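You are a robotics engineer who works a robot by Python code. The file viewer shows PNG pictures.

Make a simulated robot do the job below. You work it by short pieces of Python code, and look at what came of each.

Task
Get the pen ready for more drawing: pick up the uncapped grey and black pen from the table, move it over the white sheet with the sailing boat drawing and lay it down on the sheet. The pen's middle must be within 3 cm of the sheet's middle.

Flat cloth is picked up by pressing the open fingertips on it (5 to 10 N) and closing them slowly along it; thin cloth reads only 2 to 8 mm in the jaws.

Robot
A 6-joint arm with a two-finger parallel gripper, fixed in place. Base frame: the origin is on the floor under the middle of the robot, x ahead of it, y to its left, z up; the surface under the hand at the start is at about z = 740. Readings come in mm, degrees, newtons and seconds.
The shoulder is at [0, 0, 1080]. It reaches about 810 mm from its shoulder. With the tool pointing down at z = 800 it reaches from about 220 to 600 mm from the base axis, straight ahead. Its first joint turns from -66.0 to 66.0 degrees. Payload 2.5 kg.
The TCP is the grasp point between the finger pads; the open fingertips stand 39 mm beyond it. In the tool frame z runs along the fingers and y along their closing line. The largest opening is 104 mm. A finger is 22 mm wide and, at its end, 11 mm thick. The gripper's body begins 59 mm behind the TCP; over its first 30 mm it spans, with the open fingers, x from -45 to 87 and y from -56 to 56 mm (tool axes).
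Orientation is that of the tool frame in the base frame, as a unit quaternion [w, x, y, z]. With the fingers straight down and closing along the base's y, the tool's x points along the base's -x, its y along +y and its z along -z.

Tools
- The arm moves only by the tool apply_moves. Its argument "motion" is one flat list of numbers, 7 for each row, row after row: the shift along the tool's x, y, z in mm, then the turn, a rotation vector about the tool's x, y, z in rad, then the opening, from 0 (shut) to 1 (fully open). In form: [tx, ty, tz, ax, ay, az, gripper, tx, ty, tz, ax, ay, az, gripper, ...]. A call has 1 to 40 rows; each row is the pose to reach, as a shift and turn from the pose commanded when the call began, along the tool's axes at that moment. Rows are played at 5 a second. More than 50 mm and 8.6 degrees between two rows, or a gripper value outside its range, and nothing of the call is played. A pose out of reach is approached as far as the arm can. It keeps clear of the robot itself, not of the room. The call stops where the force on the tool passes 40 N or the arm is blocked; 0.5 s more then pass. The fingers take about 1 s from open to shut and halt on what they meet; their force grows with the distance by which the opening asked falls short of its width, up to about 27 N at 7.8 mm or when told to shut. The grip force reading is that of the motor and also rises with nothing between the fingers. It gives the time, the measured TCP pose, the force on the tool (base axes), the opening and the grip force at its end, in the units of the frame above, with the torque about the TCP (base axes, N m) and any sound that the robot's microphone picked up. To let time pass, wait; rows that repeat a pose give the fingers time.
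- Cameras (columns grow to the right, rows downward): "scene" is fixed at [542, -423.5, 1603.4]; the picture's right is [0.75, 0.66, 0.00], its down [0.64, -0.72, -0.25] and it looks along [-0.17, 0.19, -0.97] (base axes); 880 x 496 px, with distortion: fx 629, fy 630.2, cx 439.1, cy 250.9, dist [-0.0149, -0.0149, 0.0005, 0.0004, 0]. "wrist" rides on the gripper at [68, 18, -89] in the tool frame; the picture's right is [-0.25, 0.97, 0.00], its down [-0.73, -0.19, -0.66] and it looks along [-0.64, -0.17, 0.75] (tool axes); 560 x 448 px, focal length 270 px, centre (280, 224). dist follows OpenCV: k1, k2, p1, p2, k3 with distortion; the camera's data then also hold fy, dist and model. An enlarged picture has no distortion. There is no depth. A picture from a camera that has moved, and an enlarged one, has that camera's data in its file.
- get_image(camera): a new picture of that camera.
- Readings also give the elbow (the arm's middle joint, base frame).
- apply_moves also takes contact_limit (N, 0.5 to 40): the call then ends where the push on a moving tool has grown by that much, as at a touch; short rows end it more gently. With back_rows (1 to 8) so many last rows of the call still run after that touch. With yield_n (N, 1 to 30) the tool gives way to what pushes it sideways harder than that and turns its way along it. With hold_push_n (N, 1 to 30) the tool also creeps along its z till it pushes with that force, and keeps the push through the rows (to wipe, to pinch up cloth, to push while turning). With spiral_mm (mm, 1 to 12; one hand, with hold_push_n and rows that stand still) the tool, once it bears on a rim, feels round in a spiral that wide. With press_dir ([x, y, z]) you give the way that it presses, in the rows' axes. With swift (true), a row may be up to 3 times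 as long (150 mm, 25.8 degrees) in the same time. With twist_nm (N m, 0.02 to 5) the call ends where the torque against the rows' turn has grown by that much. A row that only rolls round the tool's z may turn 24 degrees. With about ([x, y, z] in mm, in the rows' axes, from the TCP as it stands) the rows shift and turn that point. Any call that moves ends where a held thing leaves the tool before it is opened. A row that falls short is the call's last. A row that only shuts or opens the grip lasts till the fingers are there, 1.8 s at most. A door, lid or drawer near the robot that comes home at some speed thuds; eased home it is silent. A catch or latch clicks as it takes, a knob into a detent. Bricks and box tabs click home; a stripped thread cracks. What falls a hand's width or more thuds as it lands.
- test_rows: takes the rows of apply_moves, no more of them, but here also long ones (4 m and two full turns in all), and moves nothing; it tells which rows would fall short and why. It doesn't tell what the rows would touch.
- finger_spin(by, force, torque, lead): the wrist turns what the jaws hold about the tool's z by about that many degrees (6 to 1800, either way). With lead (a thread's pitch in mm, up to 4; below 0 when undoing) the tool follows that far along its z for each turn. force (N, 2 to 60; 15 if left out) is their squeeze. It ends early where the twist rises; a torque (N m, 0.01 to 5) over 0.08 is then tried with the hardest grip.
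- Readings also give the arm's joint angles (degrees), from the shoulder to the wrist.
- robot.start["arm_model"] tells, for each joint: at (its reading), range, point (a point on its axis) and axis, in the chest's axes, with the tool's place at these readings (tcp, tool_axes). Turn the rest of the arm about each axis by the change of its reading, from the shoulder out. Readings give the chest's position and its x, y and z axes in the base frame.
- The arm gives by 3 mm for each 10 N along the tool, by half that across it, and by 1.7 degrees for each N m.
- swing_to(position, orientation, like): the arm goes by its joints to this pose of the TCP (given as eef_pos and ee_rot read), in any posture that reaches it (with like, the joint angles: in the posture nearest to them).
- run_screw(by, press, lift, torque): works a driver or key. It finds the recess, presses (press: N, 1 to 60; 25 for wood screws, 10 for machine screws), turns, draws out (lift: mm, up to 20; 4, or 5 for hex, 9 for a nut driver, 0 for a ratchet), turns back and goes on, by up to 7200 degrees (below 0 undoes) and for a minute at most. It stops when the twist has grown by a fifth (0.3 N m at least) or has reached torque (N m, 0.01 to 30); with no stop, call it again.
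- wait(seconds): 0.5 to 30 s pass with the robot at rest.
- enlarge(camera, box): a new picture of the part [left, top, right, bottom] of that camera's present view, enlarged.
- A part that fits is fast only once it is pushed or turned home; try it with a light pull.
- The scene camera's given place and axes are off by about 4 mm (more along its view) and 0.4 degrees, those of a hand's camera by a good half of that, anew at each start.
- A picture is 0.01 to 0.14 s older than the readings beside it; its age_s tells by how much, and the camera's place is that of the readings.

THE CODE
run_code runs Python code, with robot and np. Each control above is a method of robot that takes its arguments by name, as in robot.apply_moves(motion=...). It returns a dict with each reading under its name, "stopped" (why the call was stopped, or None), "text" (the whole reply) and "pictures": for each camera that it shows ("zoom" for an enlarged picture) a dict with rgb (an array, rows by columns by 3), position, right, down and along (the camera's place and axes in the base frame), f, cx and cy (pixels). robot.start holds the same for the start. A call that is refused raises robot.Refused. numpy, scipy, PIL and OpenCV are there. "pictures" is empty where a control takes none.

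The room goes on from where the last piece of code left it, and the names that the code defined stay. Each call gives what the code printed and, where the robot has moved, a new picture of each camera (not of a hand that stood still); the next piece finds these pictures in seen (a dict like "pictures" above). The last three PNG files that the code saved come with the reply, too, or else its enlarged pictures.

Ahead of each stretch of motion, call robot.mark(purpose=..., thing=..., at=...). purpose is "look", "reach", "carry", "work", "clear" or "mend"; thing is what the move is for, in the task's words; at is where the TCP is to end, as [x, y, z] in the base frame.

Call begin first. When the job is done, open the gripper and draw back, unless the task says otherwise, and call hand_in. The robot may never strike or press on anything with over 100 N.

Request:
begin()

```text
The code runs in /workdir/runs/start0.
time: 0.0
eef_pos: [333.9, -232.6, 1015.3]
ee_rot: [0.0, 0.0, 1.0, 0.0]
ft_force: [0.6, 0.9, -0.6]
wrist_torque: [0.05, -0.01, -0.03]
grip_width: 104.1
grip_force: 0.0
joint angles: [35.0, 26.8, 0.0, 99.6, -16.9, 62.7, -52.0]
elbow: [143.1, -96.7, 1363.7]
chest position: [-0.5, -0.0, 1080.1]
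chest axes: [[1.0, 0.0002, 0.0], [-0.0002, 1.0, 0.0], [0.0, 0.0, 1.0]]
at 0 s; pictures: scene, wrist
```

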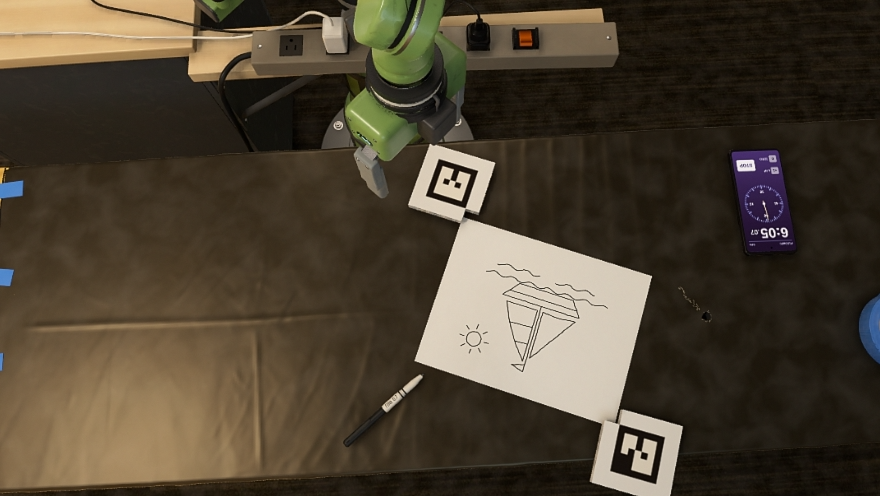

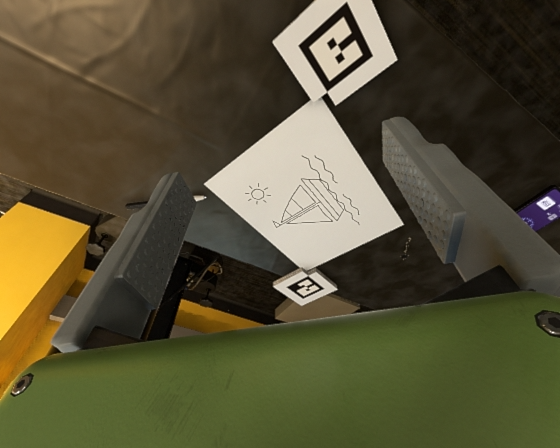

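```python
print({k:v for k,v in robot.start.items() if k not in('pictures',)})
for c,p in robot.start['pictures'].items():
    print(c,{k:v for k,v in p.items() if k!='rgb'})
from PIL import Image
z1=robot.enlarge(camera='scene',box=[325,360,445,460])['pictures']['zoom']
z2=robot.enlarge(camera='scene',box=[390,195,690,445])['pictures']['zoom']
z3=robot.enlarge(camera='wrist',box=[110,150,250,260])['pictures']['zoom']
for i,z in enumerate((z1,z2,z3)):
    print({k:v for k,v in z.items() if k!='rgb'},z['rgb'].shape)
    Image.fromarray(z['rgb']).save(f'z{i}.png')
```

```text
{'stopped': None, 'text': 'time: 0.0\neef_pos: [333.9, -232.6, 1015.3]\nee_rot: [0.0, 0.0, 1.0, 0.0]\nft_force: [0.6, 0.9, -0.6]\nwrist_torque: [0.05, -0.01, -0.03]\ngrip_width: 104.1\ngrip_force: 0.0\njoint angles: [35.0, 26.8, 0.0, 99.6, -16.9, 62.7, -52.0]\nelbow: [143.1, -96.7, 1363.7]\nchest position: [-0.5, -0.0, 1080.1]\nchest axes: [[1.0, 0.0002, 0.0], [-0.0002, 1.0, 0.0], [0.0, 0.0, 1.0]]', 'time': 0.0, 'eef_pos': [333.9, -232.6, 1015.3], 'ee_rot': [0.0, 0.0, 1.0, 0.0], 'ft_force': [0.6, 0.9, -0.6], 'wrist_torque': [0.05, -0.01, -0.03], 'grip_width': 104.1, 'grip_force': 0.0, 'joint angles': [35.0, 26.8, 0.0, 99.6, -16.9, 62.7, -52.0], 'elbow': [143.1, -96.7, 1363.7], 'chest position': [-0.5, -0.0, 1080.1], 'chest axes': [[1.0, 0.0002, 0.0], [-0.0002, 1.0, 0.0], [0.0, 0.0, 1.0]], 'arm_model': {'at': [34.99, 26.81, 0.0, 99.59, -16.93, 62.72, -51.96], 'range': [[-64.0, 64.0], [-84.0, 118.0], [0.0, 0.0], [2.0, 147.0], [-164.0, 164.0], [-164.0, 164.0], [-172.0, 172.0]], 'point': [[0.0, 0.0, -115.0], [0.0, 0.0, 0.0], [36.6, -25.6, 88.4], [141.9, -99.3, 282.2], [212.2, -148.5, 253.0], [333.3, -233.3, 144.0], [333.3, -233.3, 80.0]], 'axis': [[0.0, 0.0, -1.0], [0.5734, 0.8193, 0.0], [0.0, 0.0, 0.0],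 [0.5734, 0.8193, 0.0], [0.6595, -0.4616, -0.5933], [0.6823, 0.5336, -0.4998], [0.0007, -0.0001, -1.0]], 'slides': [False, False, False, False, False, False, False], 'tcp': [333.4, -233.3, -64.5], 'tool_axes': [[-1.0, -0.0001, -0.0007], [-0.0001, 1.0, -0.0001], [0.0007, -0.0001, -1.0]]}}
scene {'position': array([ 542. , -423.5, 1603.4]), 'right': array([0.747 , 0.6648, 0.    ]), 'down': array([ 0.6433, -0.7229, -0.2523]), 'along': array([-0.1677,  0.1885, -0.9677]), 'f': 629.0, 'cx': 439.1, 'cy': 250.9, 'fy': 630.2, 'dist': array([-0.0149, -0.0149,  0.0005,  0.0004,  0.    ]), 'model': 'radial', 'age_s': 0.062}
wrist {'position': array([ 265.5, -215.9, 1103.6]), 'right': array([2.513e-01, 9.679e-01, 2.000e-04]), 'down': array([ 0.7295, -0.1895,  0.6571]), 'along': array([ 0.6361, -0.1651, -0.7538]), 'f': 270.3, 'cx': 280.0, 'cy': 224.0, 'age_s': 0.031}
{'position': array([ 542. , -423.5, 1603.4]), 'right': array([0.747 , 0.6648, 0.    ]), 'down': array([ 0.6433, -0.7229, -0.2523]), 'along': array([-0.1677,  0.1885, -0.9677]), 'f': 3122.6, 'cx': 709.2, 'cy': -540.8, 'age_s': 0.062} (497, 880, 3)
{'position': array([ 542. , -423.5, 1603.4]), 'right': array([0.747 , 0.6648, 0.    ]), 'down': array([ 0.6433, -0.7229, -0.2523]), 'along': array([-0.1677,  0.1885, -0.9677]), 'f': 1249.1, 'cx': 238.6, 'cy': 111.2, 'age_s': 0.062} (497, 880, 3)
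{'position': array([ 265.5, -215.9, 1103.6]), 'right': array([2.513e-01, 9.679e-01, 2.000e-04]), 'down': array([ 0.7295, -0.1895,  0.6571]), 'along': array([ 0.6361, -0.1651, -0.7538]), 'f': 1081.2, 'cx': 680.0, 'cy': 300.0, 'age_s': 0.031} (448, 560, 3)
at 0 s; pictures: z0.png, z1.png, z2.png
```

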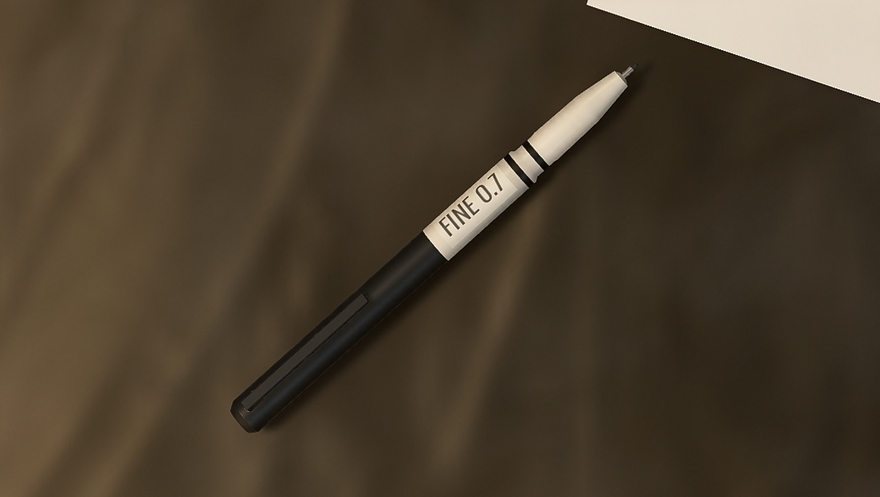

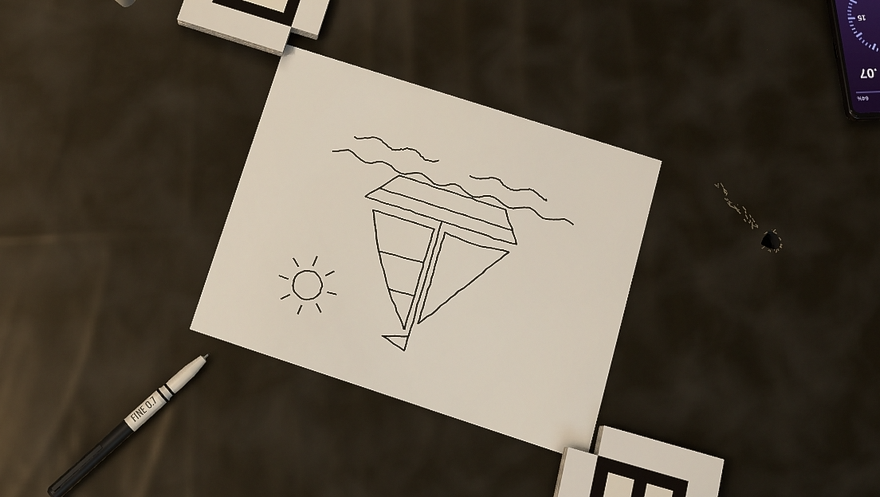

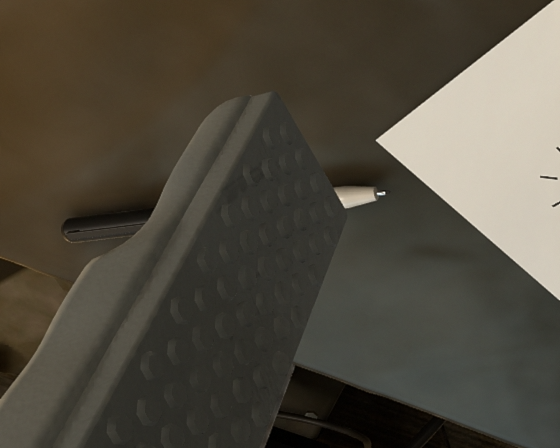

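```python
def ray(p,u,v):
    d=p['along']+p['right']*(u-p['cx'])/p['f']+p['down']*(v-p['cy'])/p.get('fy',p['f'])
    return np.array(p['position'],float),d/np.linalg.norm(d)
def onz(p,u,v,z):
    o,d=ray(p,u,v); return o+d*(z-o[2])/d[2]
def tri(*rs):
    A=np.zeros((3,3));b=np.zeros(3)
    for o,d in rs:
        M=np.eye(3)-np.outer(d,d);A+=M;b+=M@o
    x=np.linalg.solve(A,b)
    return x,[float(np.linalg.norm(np.cross(x-o,d))) for o,d in rs]
np.set_printoptions(precision=1,suppress=True)
w0=robot.start['pictures']['wrist']
print('corner',tri(ray(z2,190,328.5),ray(z3,376,141)))
print('corner2',tri(ray(z2,661.5,161.5),ray(w0,403.5,224.5)))
print('sun',tri(ray(z2,307.5,285),ray(w0,258,194.5)))
print('tip',tri(ray(z1,633,68),ray(z3,385,192.5)))
print('end',tri(ray(z1,241,421),ray(z3,62,231)))
for z in (735,740,745):
    print(z,[onz(z2,*q,z) for q in [(190,328.5),(661.5,161.5),(286,43),(588,461)]])
    print('  ',onz(z1,637,64,z+5),onz(z1,241,421,z+5))
z4=robot.enlarge(camera='wrist',box=[190,85,420,280])['pictures']['zoom']
Image.fromarray(z4['rgb']).save('z4.png')
```

```text
corner (array([ 467.4, -393.4,  731.3]), [2.1951735823825156, 2.195173582382339])
corner2 (array([641.6, -78.2, 727.1]), [0.7236039551620549, 0.7236039551621367])
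sun (array([ 509.1, -316. ,  729.4]), [1.2505696934027495, 1.250569693402755])
tip (array([ 489. , -398.4,  735.8]), [2.1379468284409597, 2.137946828441065])
end (array([ 471.9, -536.4,  739.4]), [3.4943809373825525, 3.4943809373825148])
735 [array([ 469.2, -391.8,  735. ]), array([640.7, -82.1, 735. ]), array([ 383.2, -193. ,  735. ]), array([ 727.2, -279.6,  735. ])]
   [ 490.7 -395.4  740. ] [ 474.6 -534.   740. ]
740 [array([ 469.6, -392. ,  740. ]), array([640.1, -84. , 740. ]), array([ 384.1, -194.3,  740. ]), array([ 726.1, -280.5,  740. ])]
   [ 491.  -395.5  745. ] [ 475.  -533.4  745. ]
745 [array([ 470. , -392.2,  745. ]), array([639.5, -86. , 745. ]), array([ 385. , -195.7,  745. ]), array([ 725. , -281.3,  745. ])]
   [ 491.3 -395.7  750. ] [ 475.4 -532.8  750. ]
at 0 s; pictures: z4.png
```

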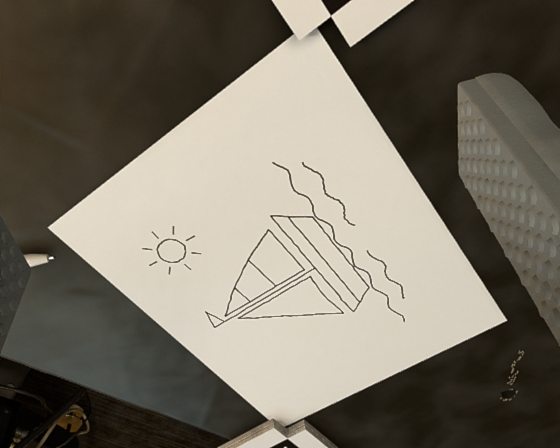

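```python
from scipy.spatial.transform import Rotation as Rot, Slerp
def Rq(q): return Rot.from_quat([q[1],q[2],q[3],q[0]])
def ori(head,a):
    h=np.radians(head);a=np.radians(a)
    p=np.array([np.cos(h),np.sin(h),0]);up=np.array([0,0,1.])
    z=-(np.sin(a)*p+np.cos(a)*up); x=np.cos(a)*p-np.sin(a)*up
    return Rot.from_matrix(np.c_[x,np.cross(z,x),z])
def row(P0,R0,P,R,g):
    return list(R0.inv().apply(np.array(P)-P0))+list((R0.inv()*R).as_rotvec())+[g]
P0=np.array(robot.start['eef_pos']);R0=Rq(robot.start['ee_rot'])
tip=onz(z1,637,64,742);end=onz(z1,241,421,742);mid=(tip+end)/2;pd=(tip-end)/np.linalg.norm(tip-end)
print(mid,np.degrees(np.arctan2(pd[1],pd[0])),np.linalg.norm(tip-end))
for head,a,s in [(83.4,0,0),(83.4,40,16),(83.4,45,16),(87,38,16),(90,30,16),(90,35,16),(90,38,16),(93,32,16)]:
    R=ori(head,a);c=mid+s*pd;c[2]=738
    P=c-R.apply([11,0,39]);W=P-R.apply([0,0,208.5])
    r=robot.test_rows(motion=row(P0,R0,P+[0,0,50],R,.4)+row(P0,R0,P,R,.4)+row(P0,R0,P+[3,-3,-8],R,.4))
    print(head,a,s,P,round(np.linalg.norm(W-[0,0,1080]),1),r['text'])
```

```text
[ 482.8 -464.6  742. ] 83.38442813372501 139.2700486783796
83.4 0 0 [ 481.6 -475.5  777. ] 683.3 would fall short: row 1, 2, 3 (row 1: the arm is stretched; short by 92.0 mm and 26.0 degrees; no clear posture reaches the last pose from here)
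83.4 40 16 [ 486.6 -432.2  774.9] 602.1 would fall short: row 3 (row 3: the arm is stretched; short by 6.0 mm and 0.0 degrees; no clear posture reaches the last pose from here; it does with the tool turned by [-3.0, -23.0, 19.0] degrees about the base axes)
83.4 45 16 [ 486.9 -429.1  773.4] 599.3 every row is in reach
87 38 16 [ 485.5 -433.4  775.5] 595.9 every row is in reach
90 30 16 [ 484.7 -438.7  777.3] 601.4 would fall short: row 3 (row 3: the arm is stretched; short by 6.0 mm and 0.0 degrees; no clear posture reaches the last pose from here; it does with the tool turned by [0.0, -26.0, 15.0] degrees about the base axes)
90 35 16 [ 484.7 -435.4  776.3] 593.5 every row is in reach
90 38 16 [ 484.7 -433.4  775.5] 589.6 every row is in reach
93 32 16 [ 484.1 -437.4  776.9] 593.0 every row is in reach
at 0 s; pictures: scene, wrist
```

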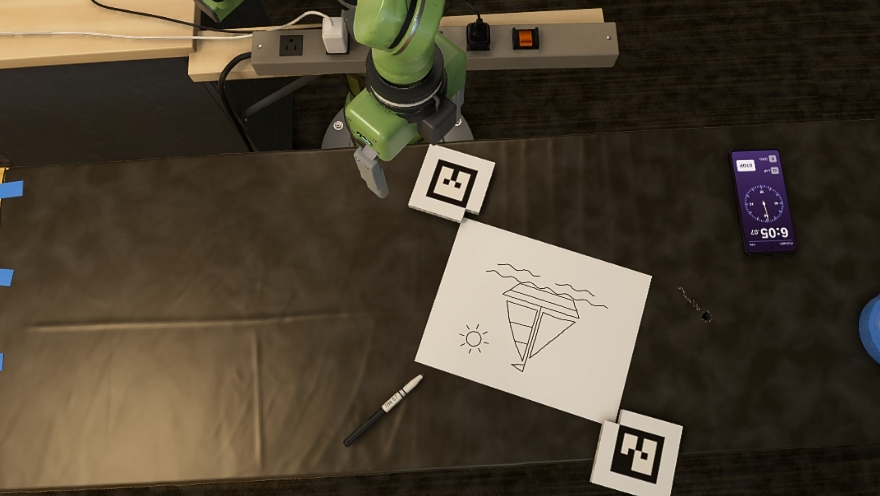

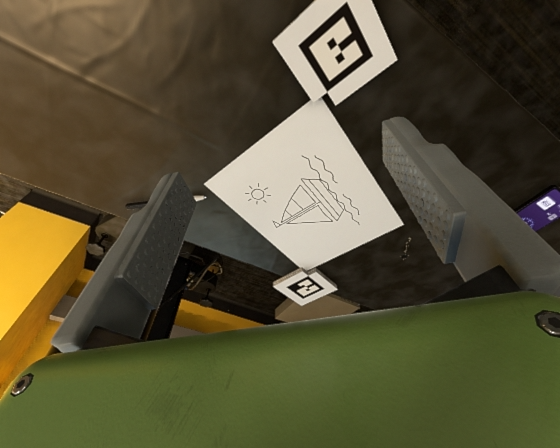

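```python
Rg=ori(88,39)
c=mid+17*pd;c[2]=739
Pg=c-Rg.apply([11,0,39])
Ppre=Pg+[0.5,15,38]
def ease(n): 
    t=np.arange(1,n+1)/n; return t*t*(3-2*t)
sl=Slerp([0,1],Rot.concatenate([R0,Rg]))
rows=[]
for s in ease(19):
    P=P0+(Ppre-P0)*np.array([s,s,s**1.4])
    rows+=row(P0,R0,P,sl(s),1+(0.4-1)*min(1,s*1.3))
t=robot.test_rows(motion=rows)['text'];print(t)
if t.startswith('every'):
    robot.mark(purpose='reach',thing='grey and black pen',at=Pg.tolist())
    r=robot.apply_moves(motion=rows);print(r['text']);print(Ppre)
```

```text
every row is in reach
time: 4.3
eef_pos: [483.3, -417.0, 814.3]
ee_rot: [0.232, 0.678, 0.655, -0.239]
ft_force: [-0.1, 0.1, 0.7]
wrist_torque: [-0.03, 0.0, 0.0]
grip_width: 41.9
grip_force: 0.1
joint angles: [30.4, 80.0, 0.0, 45.3, -64.3, 53.6, 80.7]
elbow: [284.0, -167.8, 1107.5]
joints allow a turn about the tool's z of: [90.0, -250.0]
chest position: [-0.5, -0.0, 1080.1]
chest axes: [[1.0, 0.0, 0.0], [0.0, 1.0, 0.0], [0.0, 0.0, 1.0]]
[ 485.8 -416.7  814.2]
at 4 s; pictures: scene, wrist
```

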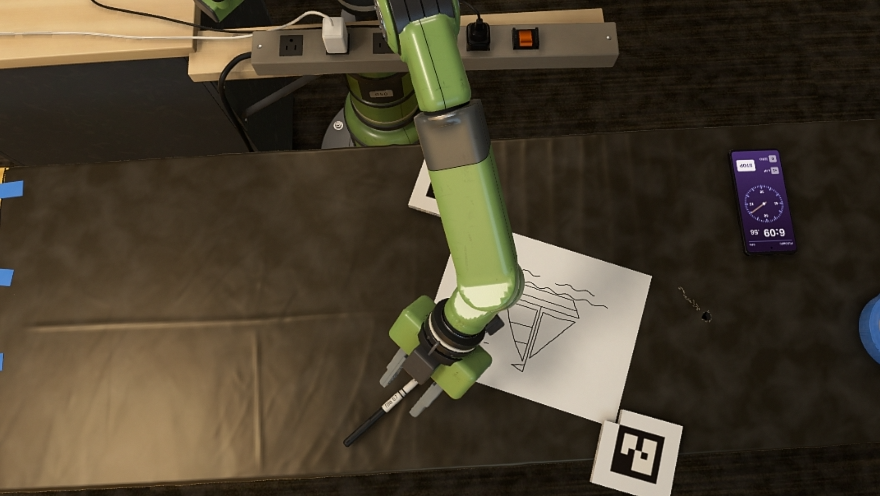

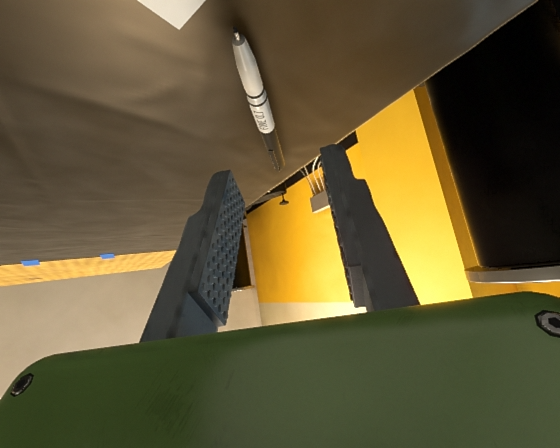

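```python
z5=robot.enlarge(camera='wrist',box=[150,10,375,190])['pictures']['zoom']
z6=robot.enlarge(camera='scene',box=[325,350,465,460])['pictures']['zoom']
Image.fromarray(z5['rgb']).resize((1120,896),Image.LANCZOS).save('z5.png');Image.fromarray(z6['rgb']).save('z6.png')
print({k:v for k,v in z5.items() if k!='rgb'})
```

```text
{'position': array([ 505.2, -310.3,  839.7]), 'right': array([ 1. , -0.2,  0.2]), 'down': array([-0.2, -0.1,  1. ]), 'along': array([-0.2, -1. , -0.2]), 'f': 672.8, 'cx': 323.6, 'cy': 532.6, 'age_s': 0.022}
at 4 s; pictures: z5.png, z6.png
```

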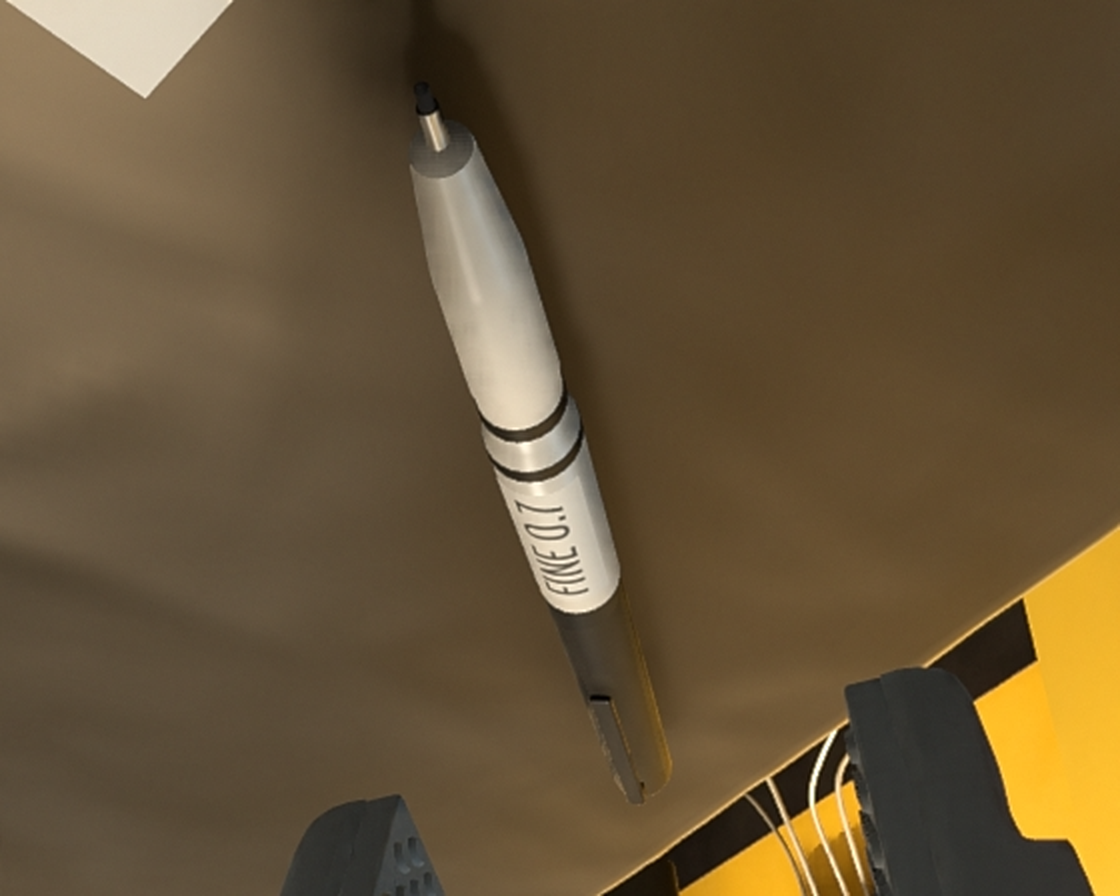

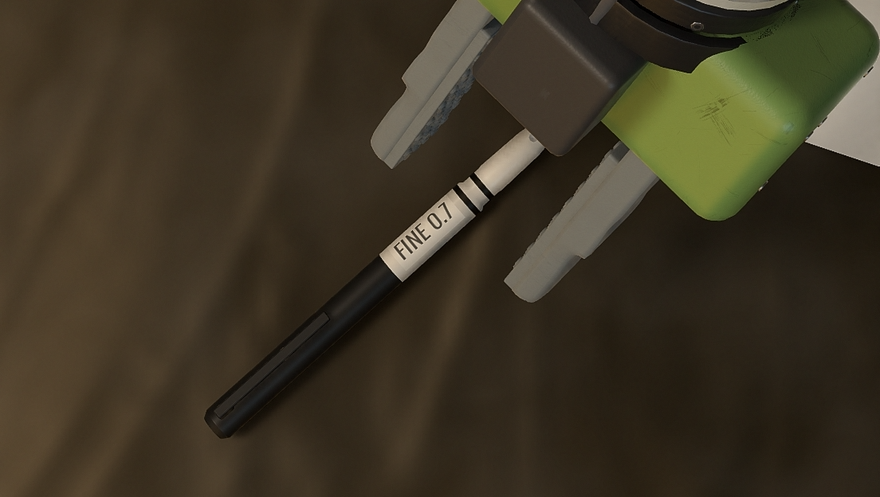

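```python
def proj(p,X):
    d=np.array(X)-p['position'];z=d@p['along']
    return np.array([p['cx']+p['f']*(d@p['right'])/z,p['cy']+p.get('fy',p['f'])*(d@p['down'])/z])
h=lambda u,v:ray(z5,u/2,v/2)
print('corner',tri(ray(z2,190,328.5),h(146,97)),tri(ray(z3,376,141),h(146,97)))
print('tip',tri(ray(z1,637,64),h(421,88)))
print('cone',tri(ray(z1,621,78),h(442,149)),tri(ray(z3,375,194),h(442,149)))
print('capend',tri(ray(z1,436,246),h(581,584)))
print('end',tri(ray(z1,243,419),h(645,776)),tri(ray(z3,64,231),h(645,776)))
P1=np.array(r['eef_pos']);R1=Rq(r['ee_rot'])
for y in(-21,21):
  for x in (11,-11):
    X=P1+R1.apply([x,y,39]);print(x,y,X,2*proj(z5,X),proj(z6,X))
for (u,v),y in(((400,795),-21),((846,686),21)):
    o,d=h(u,v);o=R1.inv().apply(o-P1);d=R1.inv().apply(d);print('finger',o+d*(39-o[2])/d[2])
for (u,v) in ((174,171.5),(383,121)):
    o,d=ray(w0,u,v);o=R0.inv().apply(o-P0);d=R0.inv().apply(d);print('finger0',o+d*(39-o[2])/d[2])
print(R1.as_matrix().round(3).tolist())
```

```text
corner (array([ 466.3, -390.7,  742.7]), [3.8172580002327576, 3.8172580002329943]) (array([ 461.5, -391.2,  740.1]), [0.3044586264655784, 0.304458626465615])
tip (array([ 487. , -394.8,  745.3]), [4.1159460225459465, 4.1159460225459945])
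cone (array([ 486.3, -400.4,  745.2]), [4.020777360274266, 4.020777360274228]) (array([ 482.2, -400.1,  744.7]), [0.2103719959823867, 0.21037199598233303])
capend (array([ 478.9, -465.9,  746. ]), [4.093053444616151, 4.0930534446161815])
end (array([ 471.4, -532.1,  745.4]), [3.77687671025387, 3.7768767102539718]) (array([ 467.1, -534. ,  744.4]), [0.1618292524528785, 0.16182925245279806])
11 -21 [ 461.8 -432.2  777. ] [415.4 730.7] [409.8 124.3]
-11 -21 [ 461.2 -449.3  790.8] [486.2 903.9] [362.8 166.5]
11 21 [ 503.8 -433.6  777.1] [821.6 630.4] [515.1 228.6]
-11 21 [ 503.2 -450.8  790.9] [856.4 821.7] [469.8 273.3]
finger [  4.4 -25.3  39. ]
finger [ 4.7 22.4 39. ]
finger0 [ 11.2 -56.6  39. ]
finger0 [10.9 51.7 39. ]
[[0.027, 0.999, -0.02], [0.778, -0.034, -0.628], [-0.628, 0.002, -0.778]]
at 4 s; pictures: none, as the robot has not moved
```

```python
z7=robot.enlarge(camera='wrist',box=[170,130,395,310])['pictures']['zoom']
z8=robot.enlarge(camera='scene',box=[365,350,455,425])['pictures']['zoom']
g=lambda a:(255*(a/255.)**0.55).astype(np.uint8)
Image.fromarray(g(z7['rgb'])).resize((1120,896),Image.LANCZOS).save('z7.png');Image.fromarray(z8['rgb']).resize((1760,994),Image.LANCZOS).save('z8.png')
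```

```text
at 4 s; pictures: z7.png, z8.png
```

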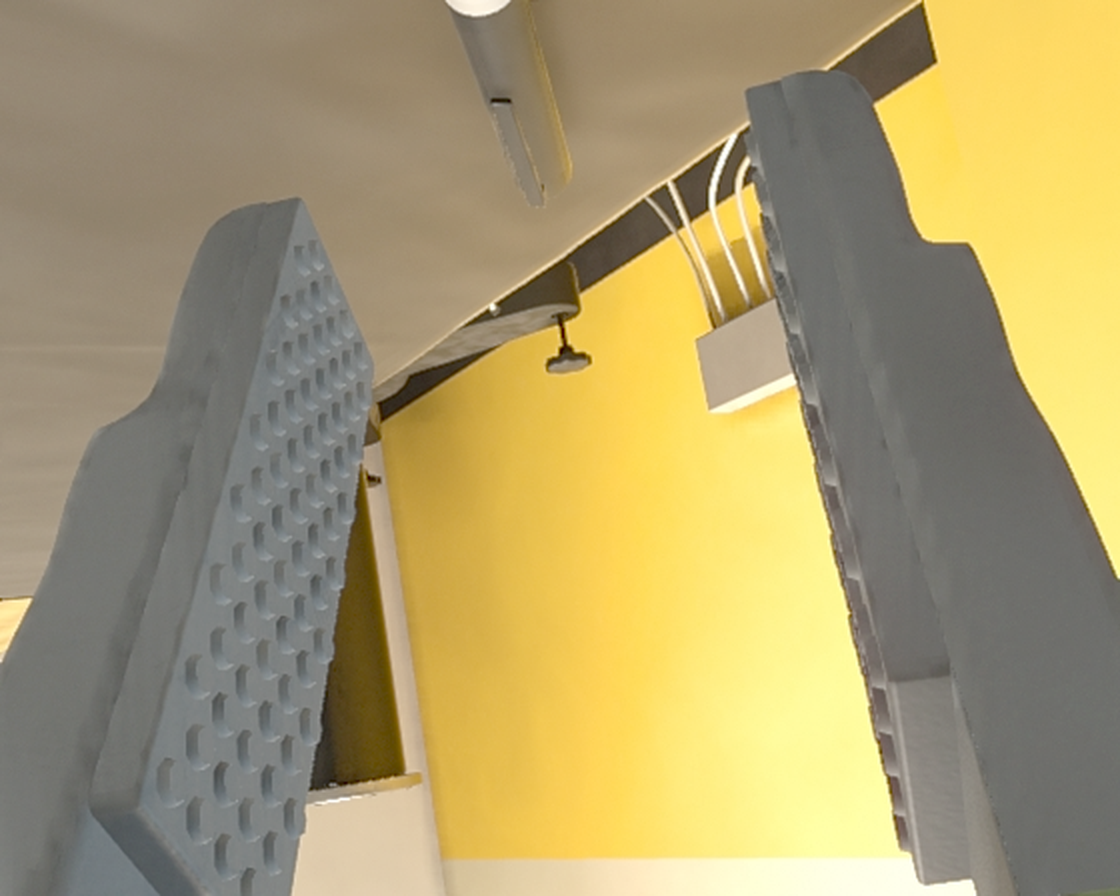

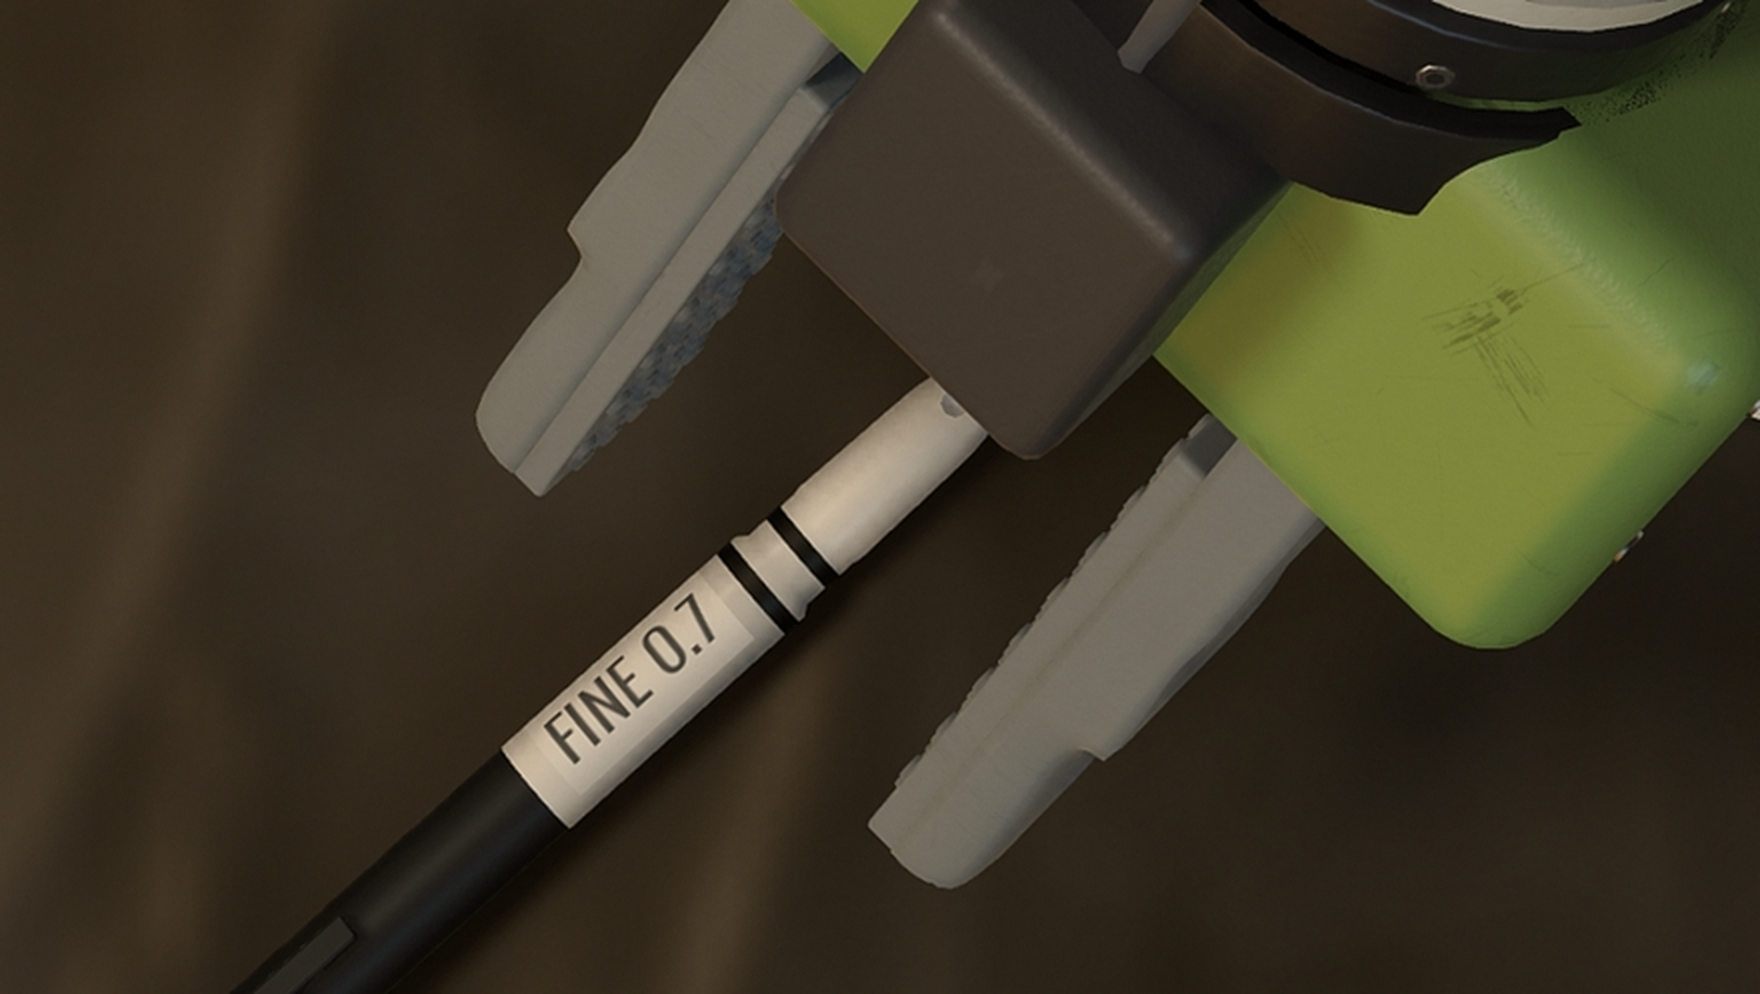

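```python
def tl(p,u,v,P,R,off=(0,0,0)):
    o,d=ray(p,u,v);return R.inv().apply(o+off-P),R.inv().apply(d)
for name,p,P,R,pts in(('open',z3,P0,R0,[(275,92,11),(345,208,-11)]),('42',z7,P1,R1,[(150,99,11),(186.5,182.5,-11),(373.5,44.5,11)])):
    for u,v,x in pts:
        o,d=tl(p,u,v,P,R);print(name,o,o+d*(x-o[0])/d[0],o+d*(39-o[2])/d[2])
off=np.array([-8.0,0.3,0])
print(tri(tl(z7,186.5,182.5,P1,R1),tl(z8,270,248,P1,R1,off)))
for u,v in((270,248),(434,412.5)):
    o,d=tl(z8,u,v,P1,R1,off);print(o+d*(-11-o[0])/d[0])
```

```text
open [ 68.4  16.7 -88.3] [ 11.  -53.5  37.5] [ 10.3 -54.3  39. ]
open [ 68.4  16.7 -88.3] [-11.  -55.1  41.3] [ -9.6 -53.9  39. ]
42 [ 67.6  18.3 -87.2] [ 11.  -20.8  25.9] [  4.4 -25.3  39. ]
42 [ 67.6  18.3 -87.2] [-11.  -21.5  28.2] [-18.3 -25.2  39. ]
42 [ 67.6  18.3 -87.2] [11.  22.  26.3] [ 4.7 22.4 39. ]
(array([-11.7, -21.8,  29.3]), [0.022927665593433087, 0.02292766559342959])
[-11.  -21.9  30.3]
[-11.   21.5  30.5]
at 4 s; pictures: none, as the robot has not moved
```

```python
tip=onz(z1,637,64,745)+off;end=onz(z1,241,421,745)+off;mid=(tip+end)/2
c=mid+17*pd;c[2]=741
for head,a,tz in[(84,39,21),(86,39,21),(87,39,21),(87,39,15),(88,39,15)]:
    R=ori(head,a);P=c-R.apply([11,0,tz]);W=P-R.apply([0,0,208.5])
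    print(head,a,tz,P,round(np.linalg.norm(W-[0,0,1080]),1),robot.test_rows(motion=row(P1,R1,P,R,.2))['text'])
Rg=ori(87,39);Pg=c-Rg.apply([11,0,21])
Pn=Pg-Rg.apply([0,0,3])+[0,0,7]
def path(Pa,Ra,Pb,Rb,ga,gb,n):
    sl=Slerp([0,1],Rot.concatenate([Ra,Rb]));rows=[]
    for s in ease(n): rows+=row(Pa,Ra,Pa+(np.array(Pb)-Pa)*s,sl(min(s,1)),ga+(gb-ga)*s)
    return rows
robot.mark(purpose='reach',thing='grey and black pen',at=Pg.tolist())
r=robot.apply_moves(motion=path(P1,R1,Pn,Rg,22/104,22/104,7));print(r['text'],Pn)
P2=np.array(r['eef_pos']);R2=Rq(r['ee_rot'])
z9=robot.enlarge(camera='wrist',box=[200,90,370,226])['pictures']['zoom']
z10=robot.enlarge(camera='scene',box=[350,355,440,430])['pictures']['zoom']
Image.fromarray(g(z9['rgb'])).resize((1120,896),Image.LANCZOS).save('z9.png');Image.fromarray(z10['rgb']).save('z10.png')
```

```text
84 39 21 [ 477.5 -442.6  764.2] 601.9 every row is in reach
86 39 21 [ 477.3 -442.6  764.2] 597.9 every row is in reach
87 39 21 [ 477.2 -442.6  764.2] 595.9 every row is in reach
87 39 15 [ 477.  -446.4  759.6] 598.9 every row is in reach
88 39 15 [ 477.  -446.4  759.6] 597.0 every row is in reach
time: 6.0
eef_pos: [478.4, -442.1, 773.3]
ee_rot: [0.229, 0.684, 0.649, -0.242]
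ft_force: [0.5, -0.4, 0.3]
wrist_torque: [0.01, 0.02, -0.02]
grip_width: 21.7
grip_force: 0.1
joint angles: [32.7, 91.4, 0.0, 28.0, -61.5, 57.5, 72.6]
elbow: [277.2, -177.8, 1044.3]
joints allow a turn about the tool's z of: [100.0, -240.0]
chest position: [-0.5, -0.0, 1080.1]
chest axes: [[1.0, 0.0, 0.0], [0.0, 1.0, 0.0], [0.0, 0.0, 1.0]] [ 477.3 -440.7  773.6]
at 6 s; pictures: scene, wrist, z9.png, z10.png
```

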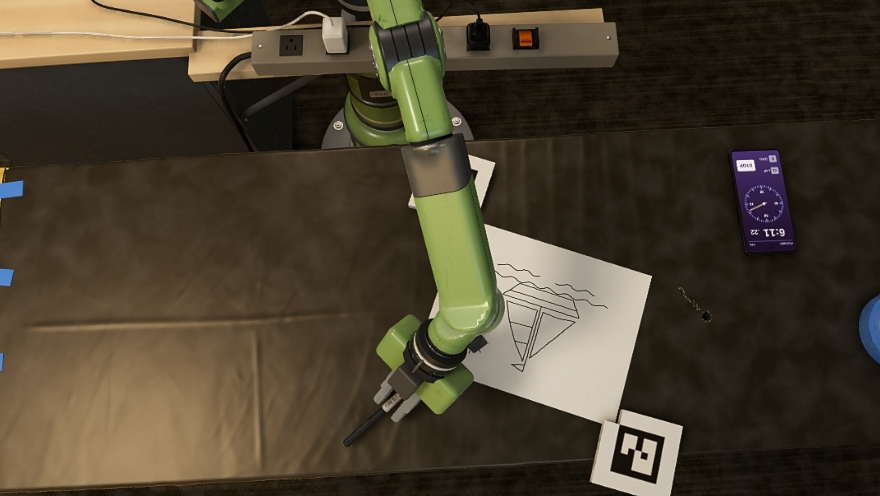

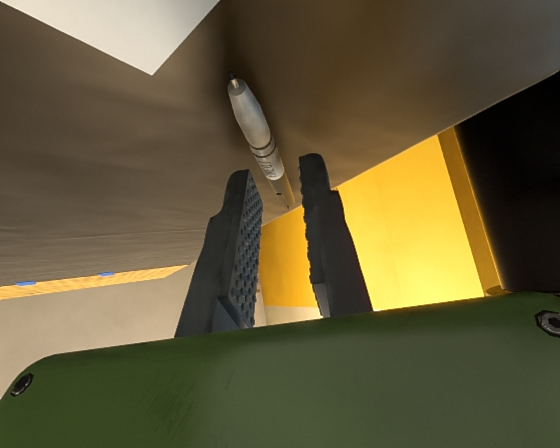

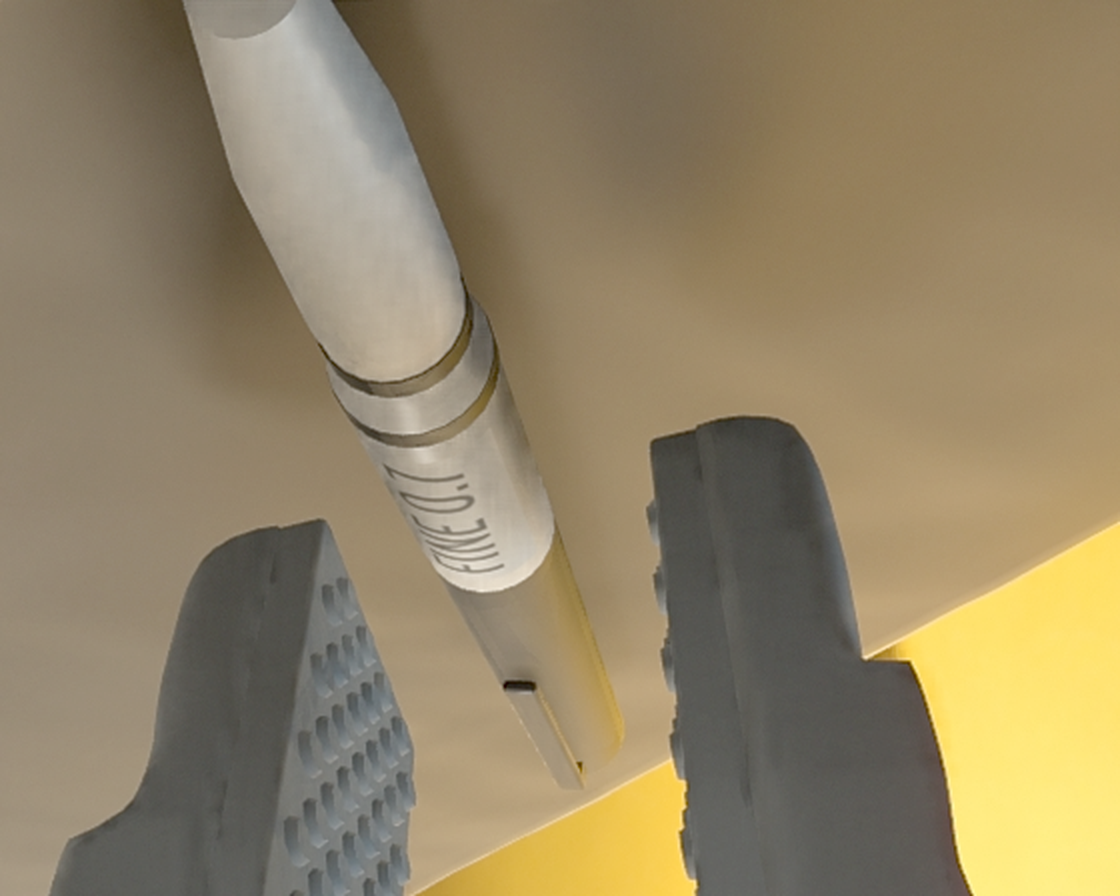

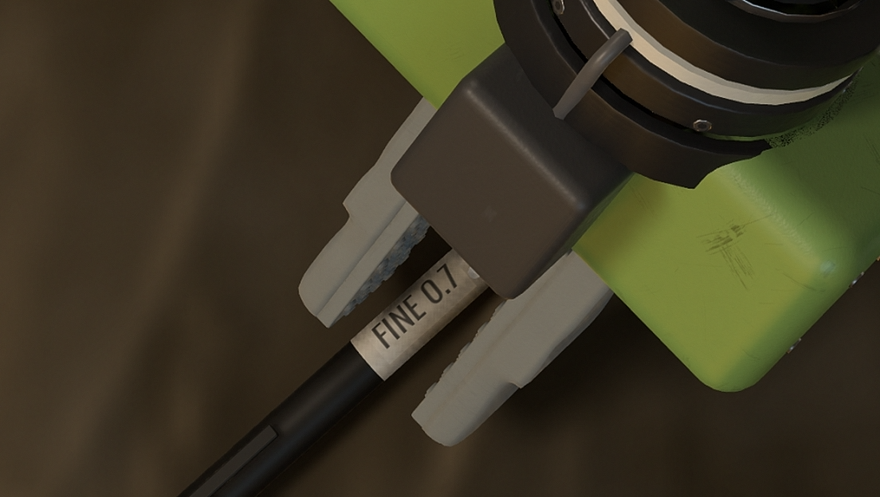

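```python
for u,v,x in[(324,519,11),(413,740,-11),(651,441,11)]:
    o,d=tl(z9,u/2,v/2,P2,R2);X=o+d*(x-o[0])/d[0];print(o,X,P2+R2.apply(X))
for u,v in((328,328),(412,415)):
    o,d=tl(z10,u,v,P2,R2,off);print(o+d*(-11-o[0])/d[0])
w2=seen['wrist']
print('corner',tri(ray(z3,376,141),h(146,97),ray(w2,153,75)))
o,d=ray(z1,436,246)
print('capend',tri((o+off,d),h(581,584),ray(z9,492/2,535/2)))
```

```text
[ 68.5  19.4 -87.6] [ 11.  -10.4  24.2] [ 467.7 -448.2  747.6]
[ 68.5  19.4 -87.6] [-11.  -10.7  26.9] [ 466.4 -467.   759.3]
[ 68.5  19.4 -87.6] [11.  13.2 24.2] [ 491.3 -449.5  747.5]
[-11.  -11.3  25.6]
[-11.   12.3  25.5]
corner (array([ 461.7, -391.5,  739.4]), [0.31936880267520046, 0.6136272931619863, 0.4691818352612447])
capend (array([ 475.1, -466.5,  744.9]), [0.18852961073942784, 0.70313420229886, 0.7623491560345259])
at 6 s; pictures: none, as the robot has not moved
```

```python
Pg=P2+[-1.8,0,-6.8]
robot.mark(purpose='reach',thing='grey and black pen',at=Pg.tolist())
r=robot.apply_moves(motion=path(P2,R2,Pg,R2,22/104,22/104,3),contact_limit=3);print(r['text'])
if np.linalg.norm(r['ft_force'])<6:
    rows=[]
    for w in (15,8,0): rows+=[0,0,0,0,0,0,w/104]
    r=robot.apply_moves(motion=rows);print(r['text'])
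P3=np.array(r['eef_pos']);R3=Rq(r['ee_rot'])
z11=robot.enlarge(camera='wrist',box=[200,90,370,226])['pictures']['zoom']
z12=robot.enlarge(camera='scene',box=[335,360,445,452])['pictures']['zoom']
Image.fromarray(g(z11['rgb'])).resize((1120,896),Image.LANCZOS).save('z11.png');Image.fromarray(z12['rgb']).save('z12.png')
```

```text
time: 6.9
eef_pos: [476.8, -442.1, 766.1]
ee_rot: [0.229, 0.684, 0.649, -0.242]
ft_force: [0.0, 0.7, -0.5]
wrist_torque: [0.02, 0.01, 0.01]
grip_width: 21.7
grip_force: 0.0
joint angles: [32.7, 91.9, 0.0, 28.4, -61.8, 56.8, 73.7]
elbow: [276.6, -176.0, 1042.4]
joints allow a turn about the tool's z of: [100.0, -240.0]
chest position: [-0.5, -0.0, 1080.1]
chest axes: [[1.0, 0.0, 0.0], [0.0, 1.0, 0.0], [0.0, 0.0, 1.0]]
time: 8.3
eef_pos: [476.8, -442.1, 766.2]
ee_rot: [0.229, 0.684, 0.649, -0.241]
ft_force: [-1.8, 0.2, -0.2]
mean force: [0.17, 0.14, -0.04]
wrist_torque: [-0.01, 0.0, 0.01]
grip_width: 10.5
grip_force: 26.9
joint angles: [32.7, 91.9, 0.0, 28.5, -61.8, 56.8, 73.8]
elbow: [276.6, -177.3, 1044.0]
joints allow a turn about the tool's z of: [100.0, -240.0]
chest position: [-0.5, -0.0, 1080.1]
chest axes: [[1.0, 0.0, 0.0], [0.0, 1.0, 0.0], [0.0, 0.0, 1.0]]
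at 8 s; pictures: scene, wrist, z11.png, z12.png
```

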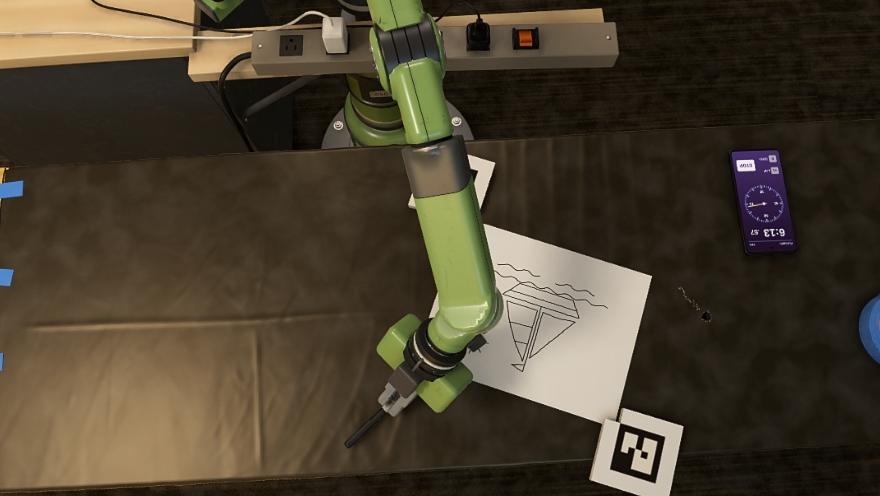

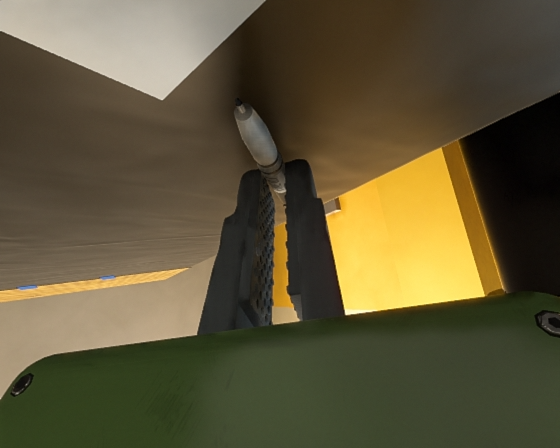

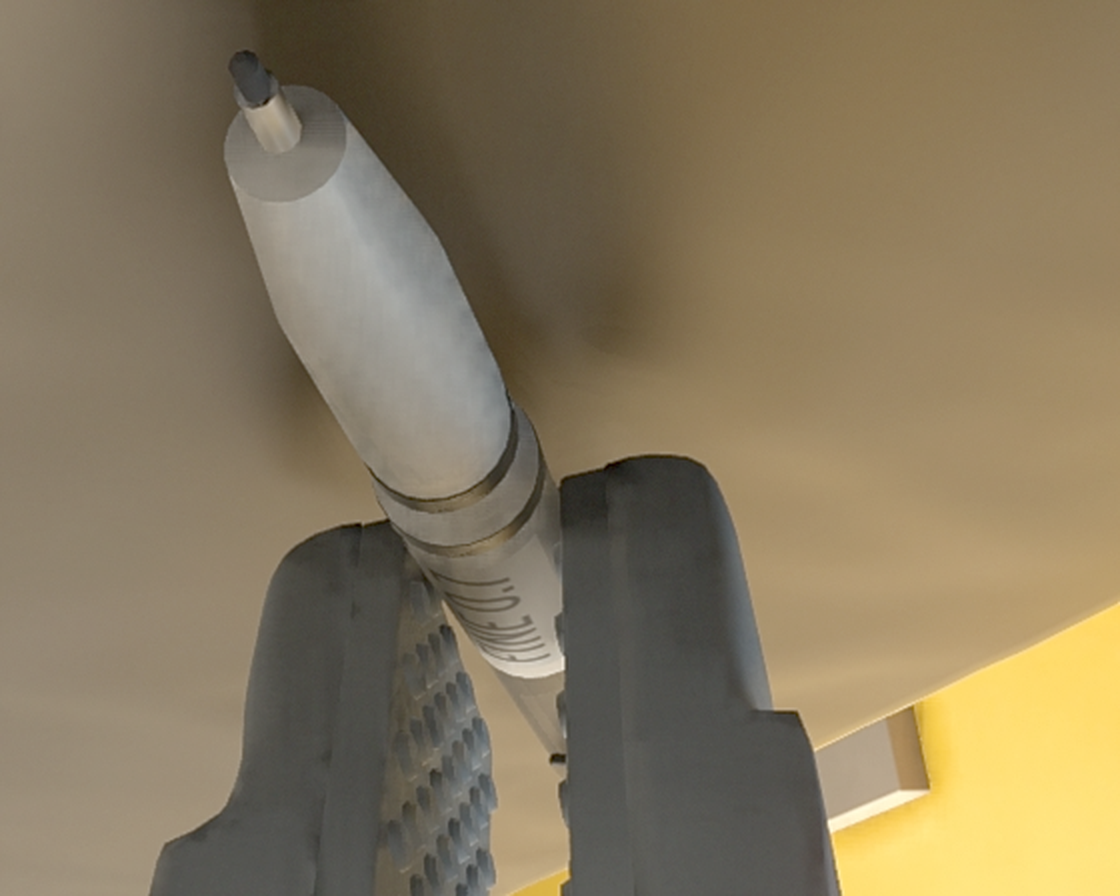

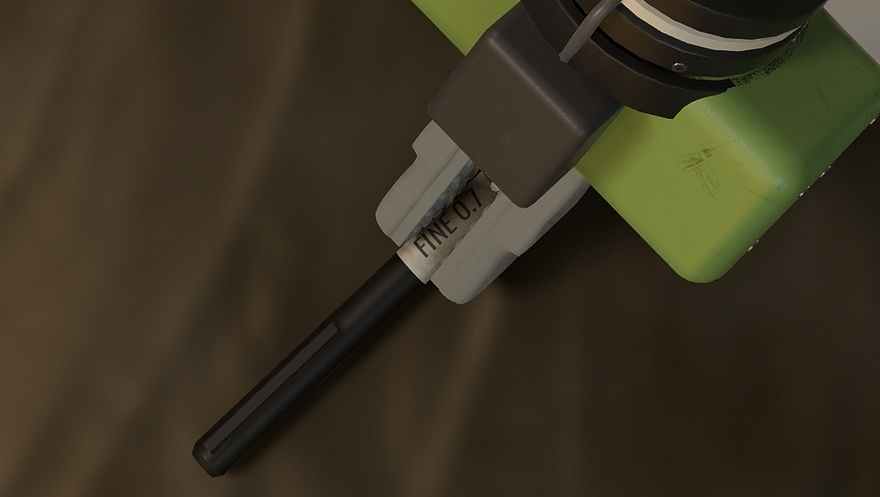

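```python
sheet=(onz(z2,190,328.5,740)+onz(z2,661.5,161.5,740))/2+off
d=sheet-mid;d[2]=0
Pp=P3+d+[0,0,0.3];print(sheet,Pp)
B=np.array([P3,P3+[0,0,75],Pp+[0,0,75],Pp+[0,0,7]])
rows=[]
for s in ease(17):
    P=(1-s)**3*B[0]+3*s*(1-s)**2*B[1]+3*s*s*(1-s)*B[2]+s**3*B[3]
    rows+=row(P3,R3,P,R3,0)
t=robot.test_rows(motion=rows+row(P3,R3,Pp,R3,0))['text'];print(t)
if t.startswith('every'):
    robot.mark(purpose='carry',thing='grey and black pen',at=Pp.tolist())
    r=robot.apply_moves(motion=rows);print(r['text'])
    P4=np.array(r['eef_pos']);R4=Rq(r['ee_rot'])
    z13=robot.enlarge(camera='wrist',box=[200,90,370,226])['pictures']['zoom']
    z14=robot.enlarge(camera='scene',box=[390,195,690,445])['pictures']['zoom']
    Image.fromarray(z13['rgb']).resize((1120,896),Image.LANCZOS).save('z13.png');Image.fromarray(z14['rgb']).save('z14.png')
    print(proj(z14,sheet-off))
```

```text
[ 546.8 -237.7  740. ] [ 548.6 -215.7  766.5]
every row is in reach
time: 12.1
eef_pos: [552.2, -214.2, 772.9]
ee_rot: [0.23, 0.683, 0.649, -0.243]
ft_force: [-0.6, 0.0, 0.1]
wrist_torque: [-0.12, -0.01, 0.0]
grip_width: 9.7
grip_force: 27.1
joint angles: [8.5, 86.4, 0.0, 40.1, -66.0, 69.6, 92.3]
elbow: [327.1, -47.4, 1073.4]
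joints allow a turn about the tool's z of: [80.0, -260.0]
chest position: [-0.5, -0.0, 1080.1]
chest axes: [[1.0, 0.0, 0.0], [0.0, 1.0, 0.0], [0.0, 0.0, 1.0]]
[429.8 243.6]
at 12 s; pictures: scene, wrist, z13.png, z14.png
```

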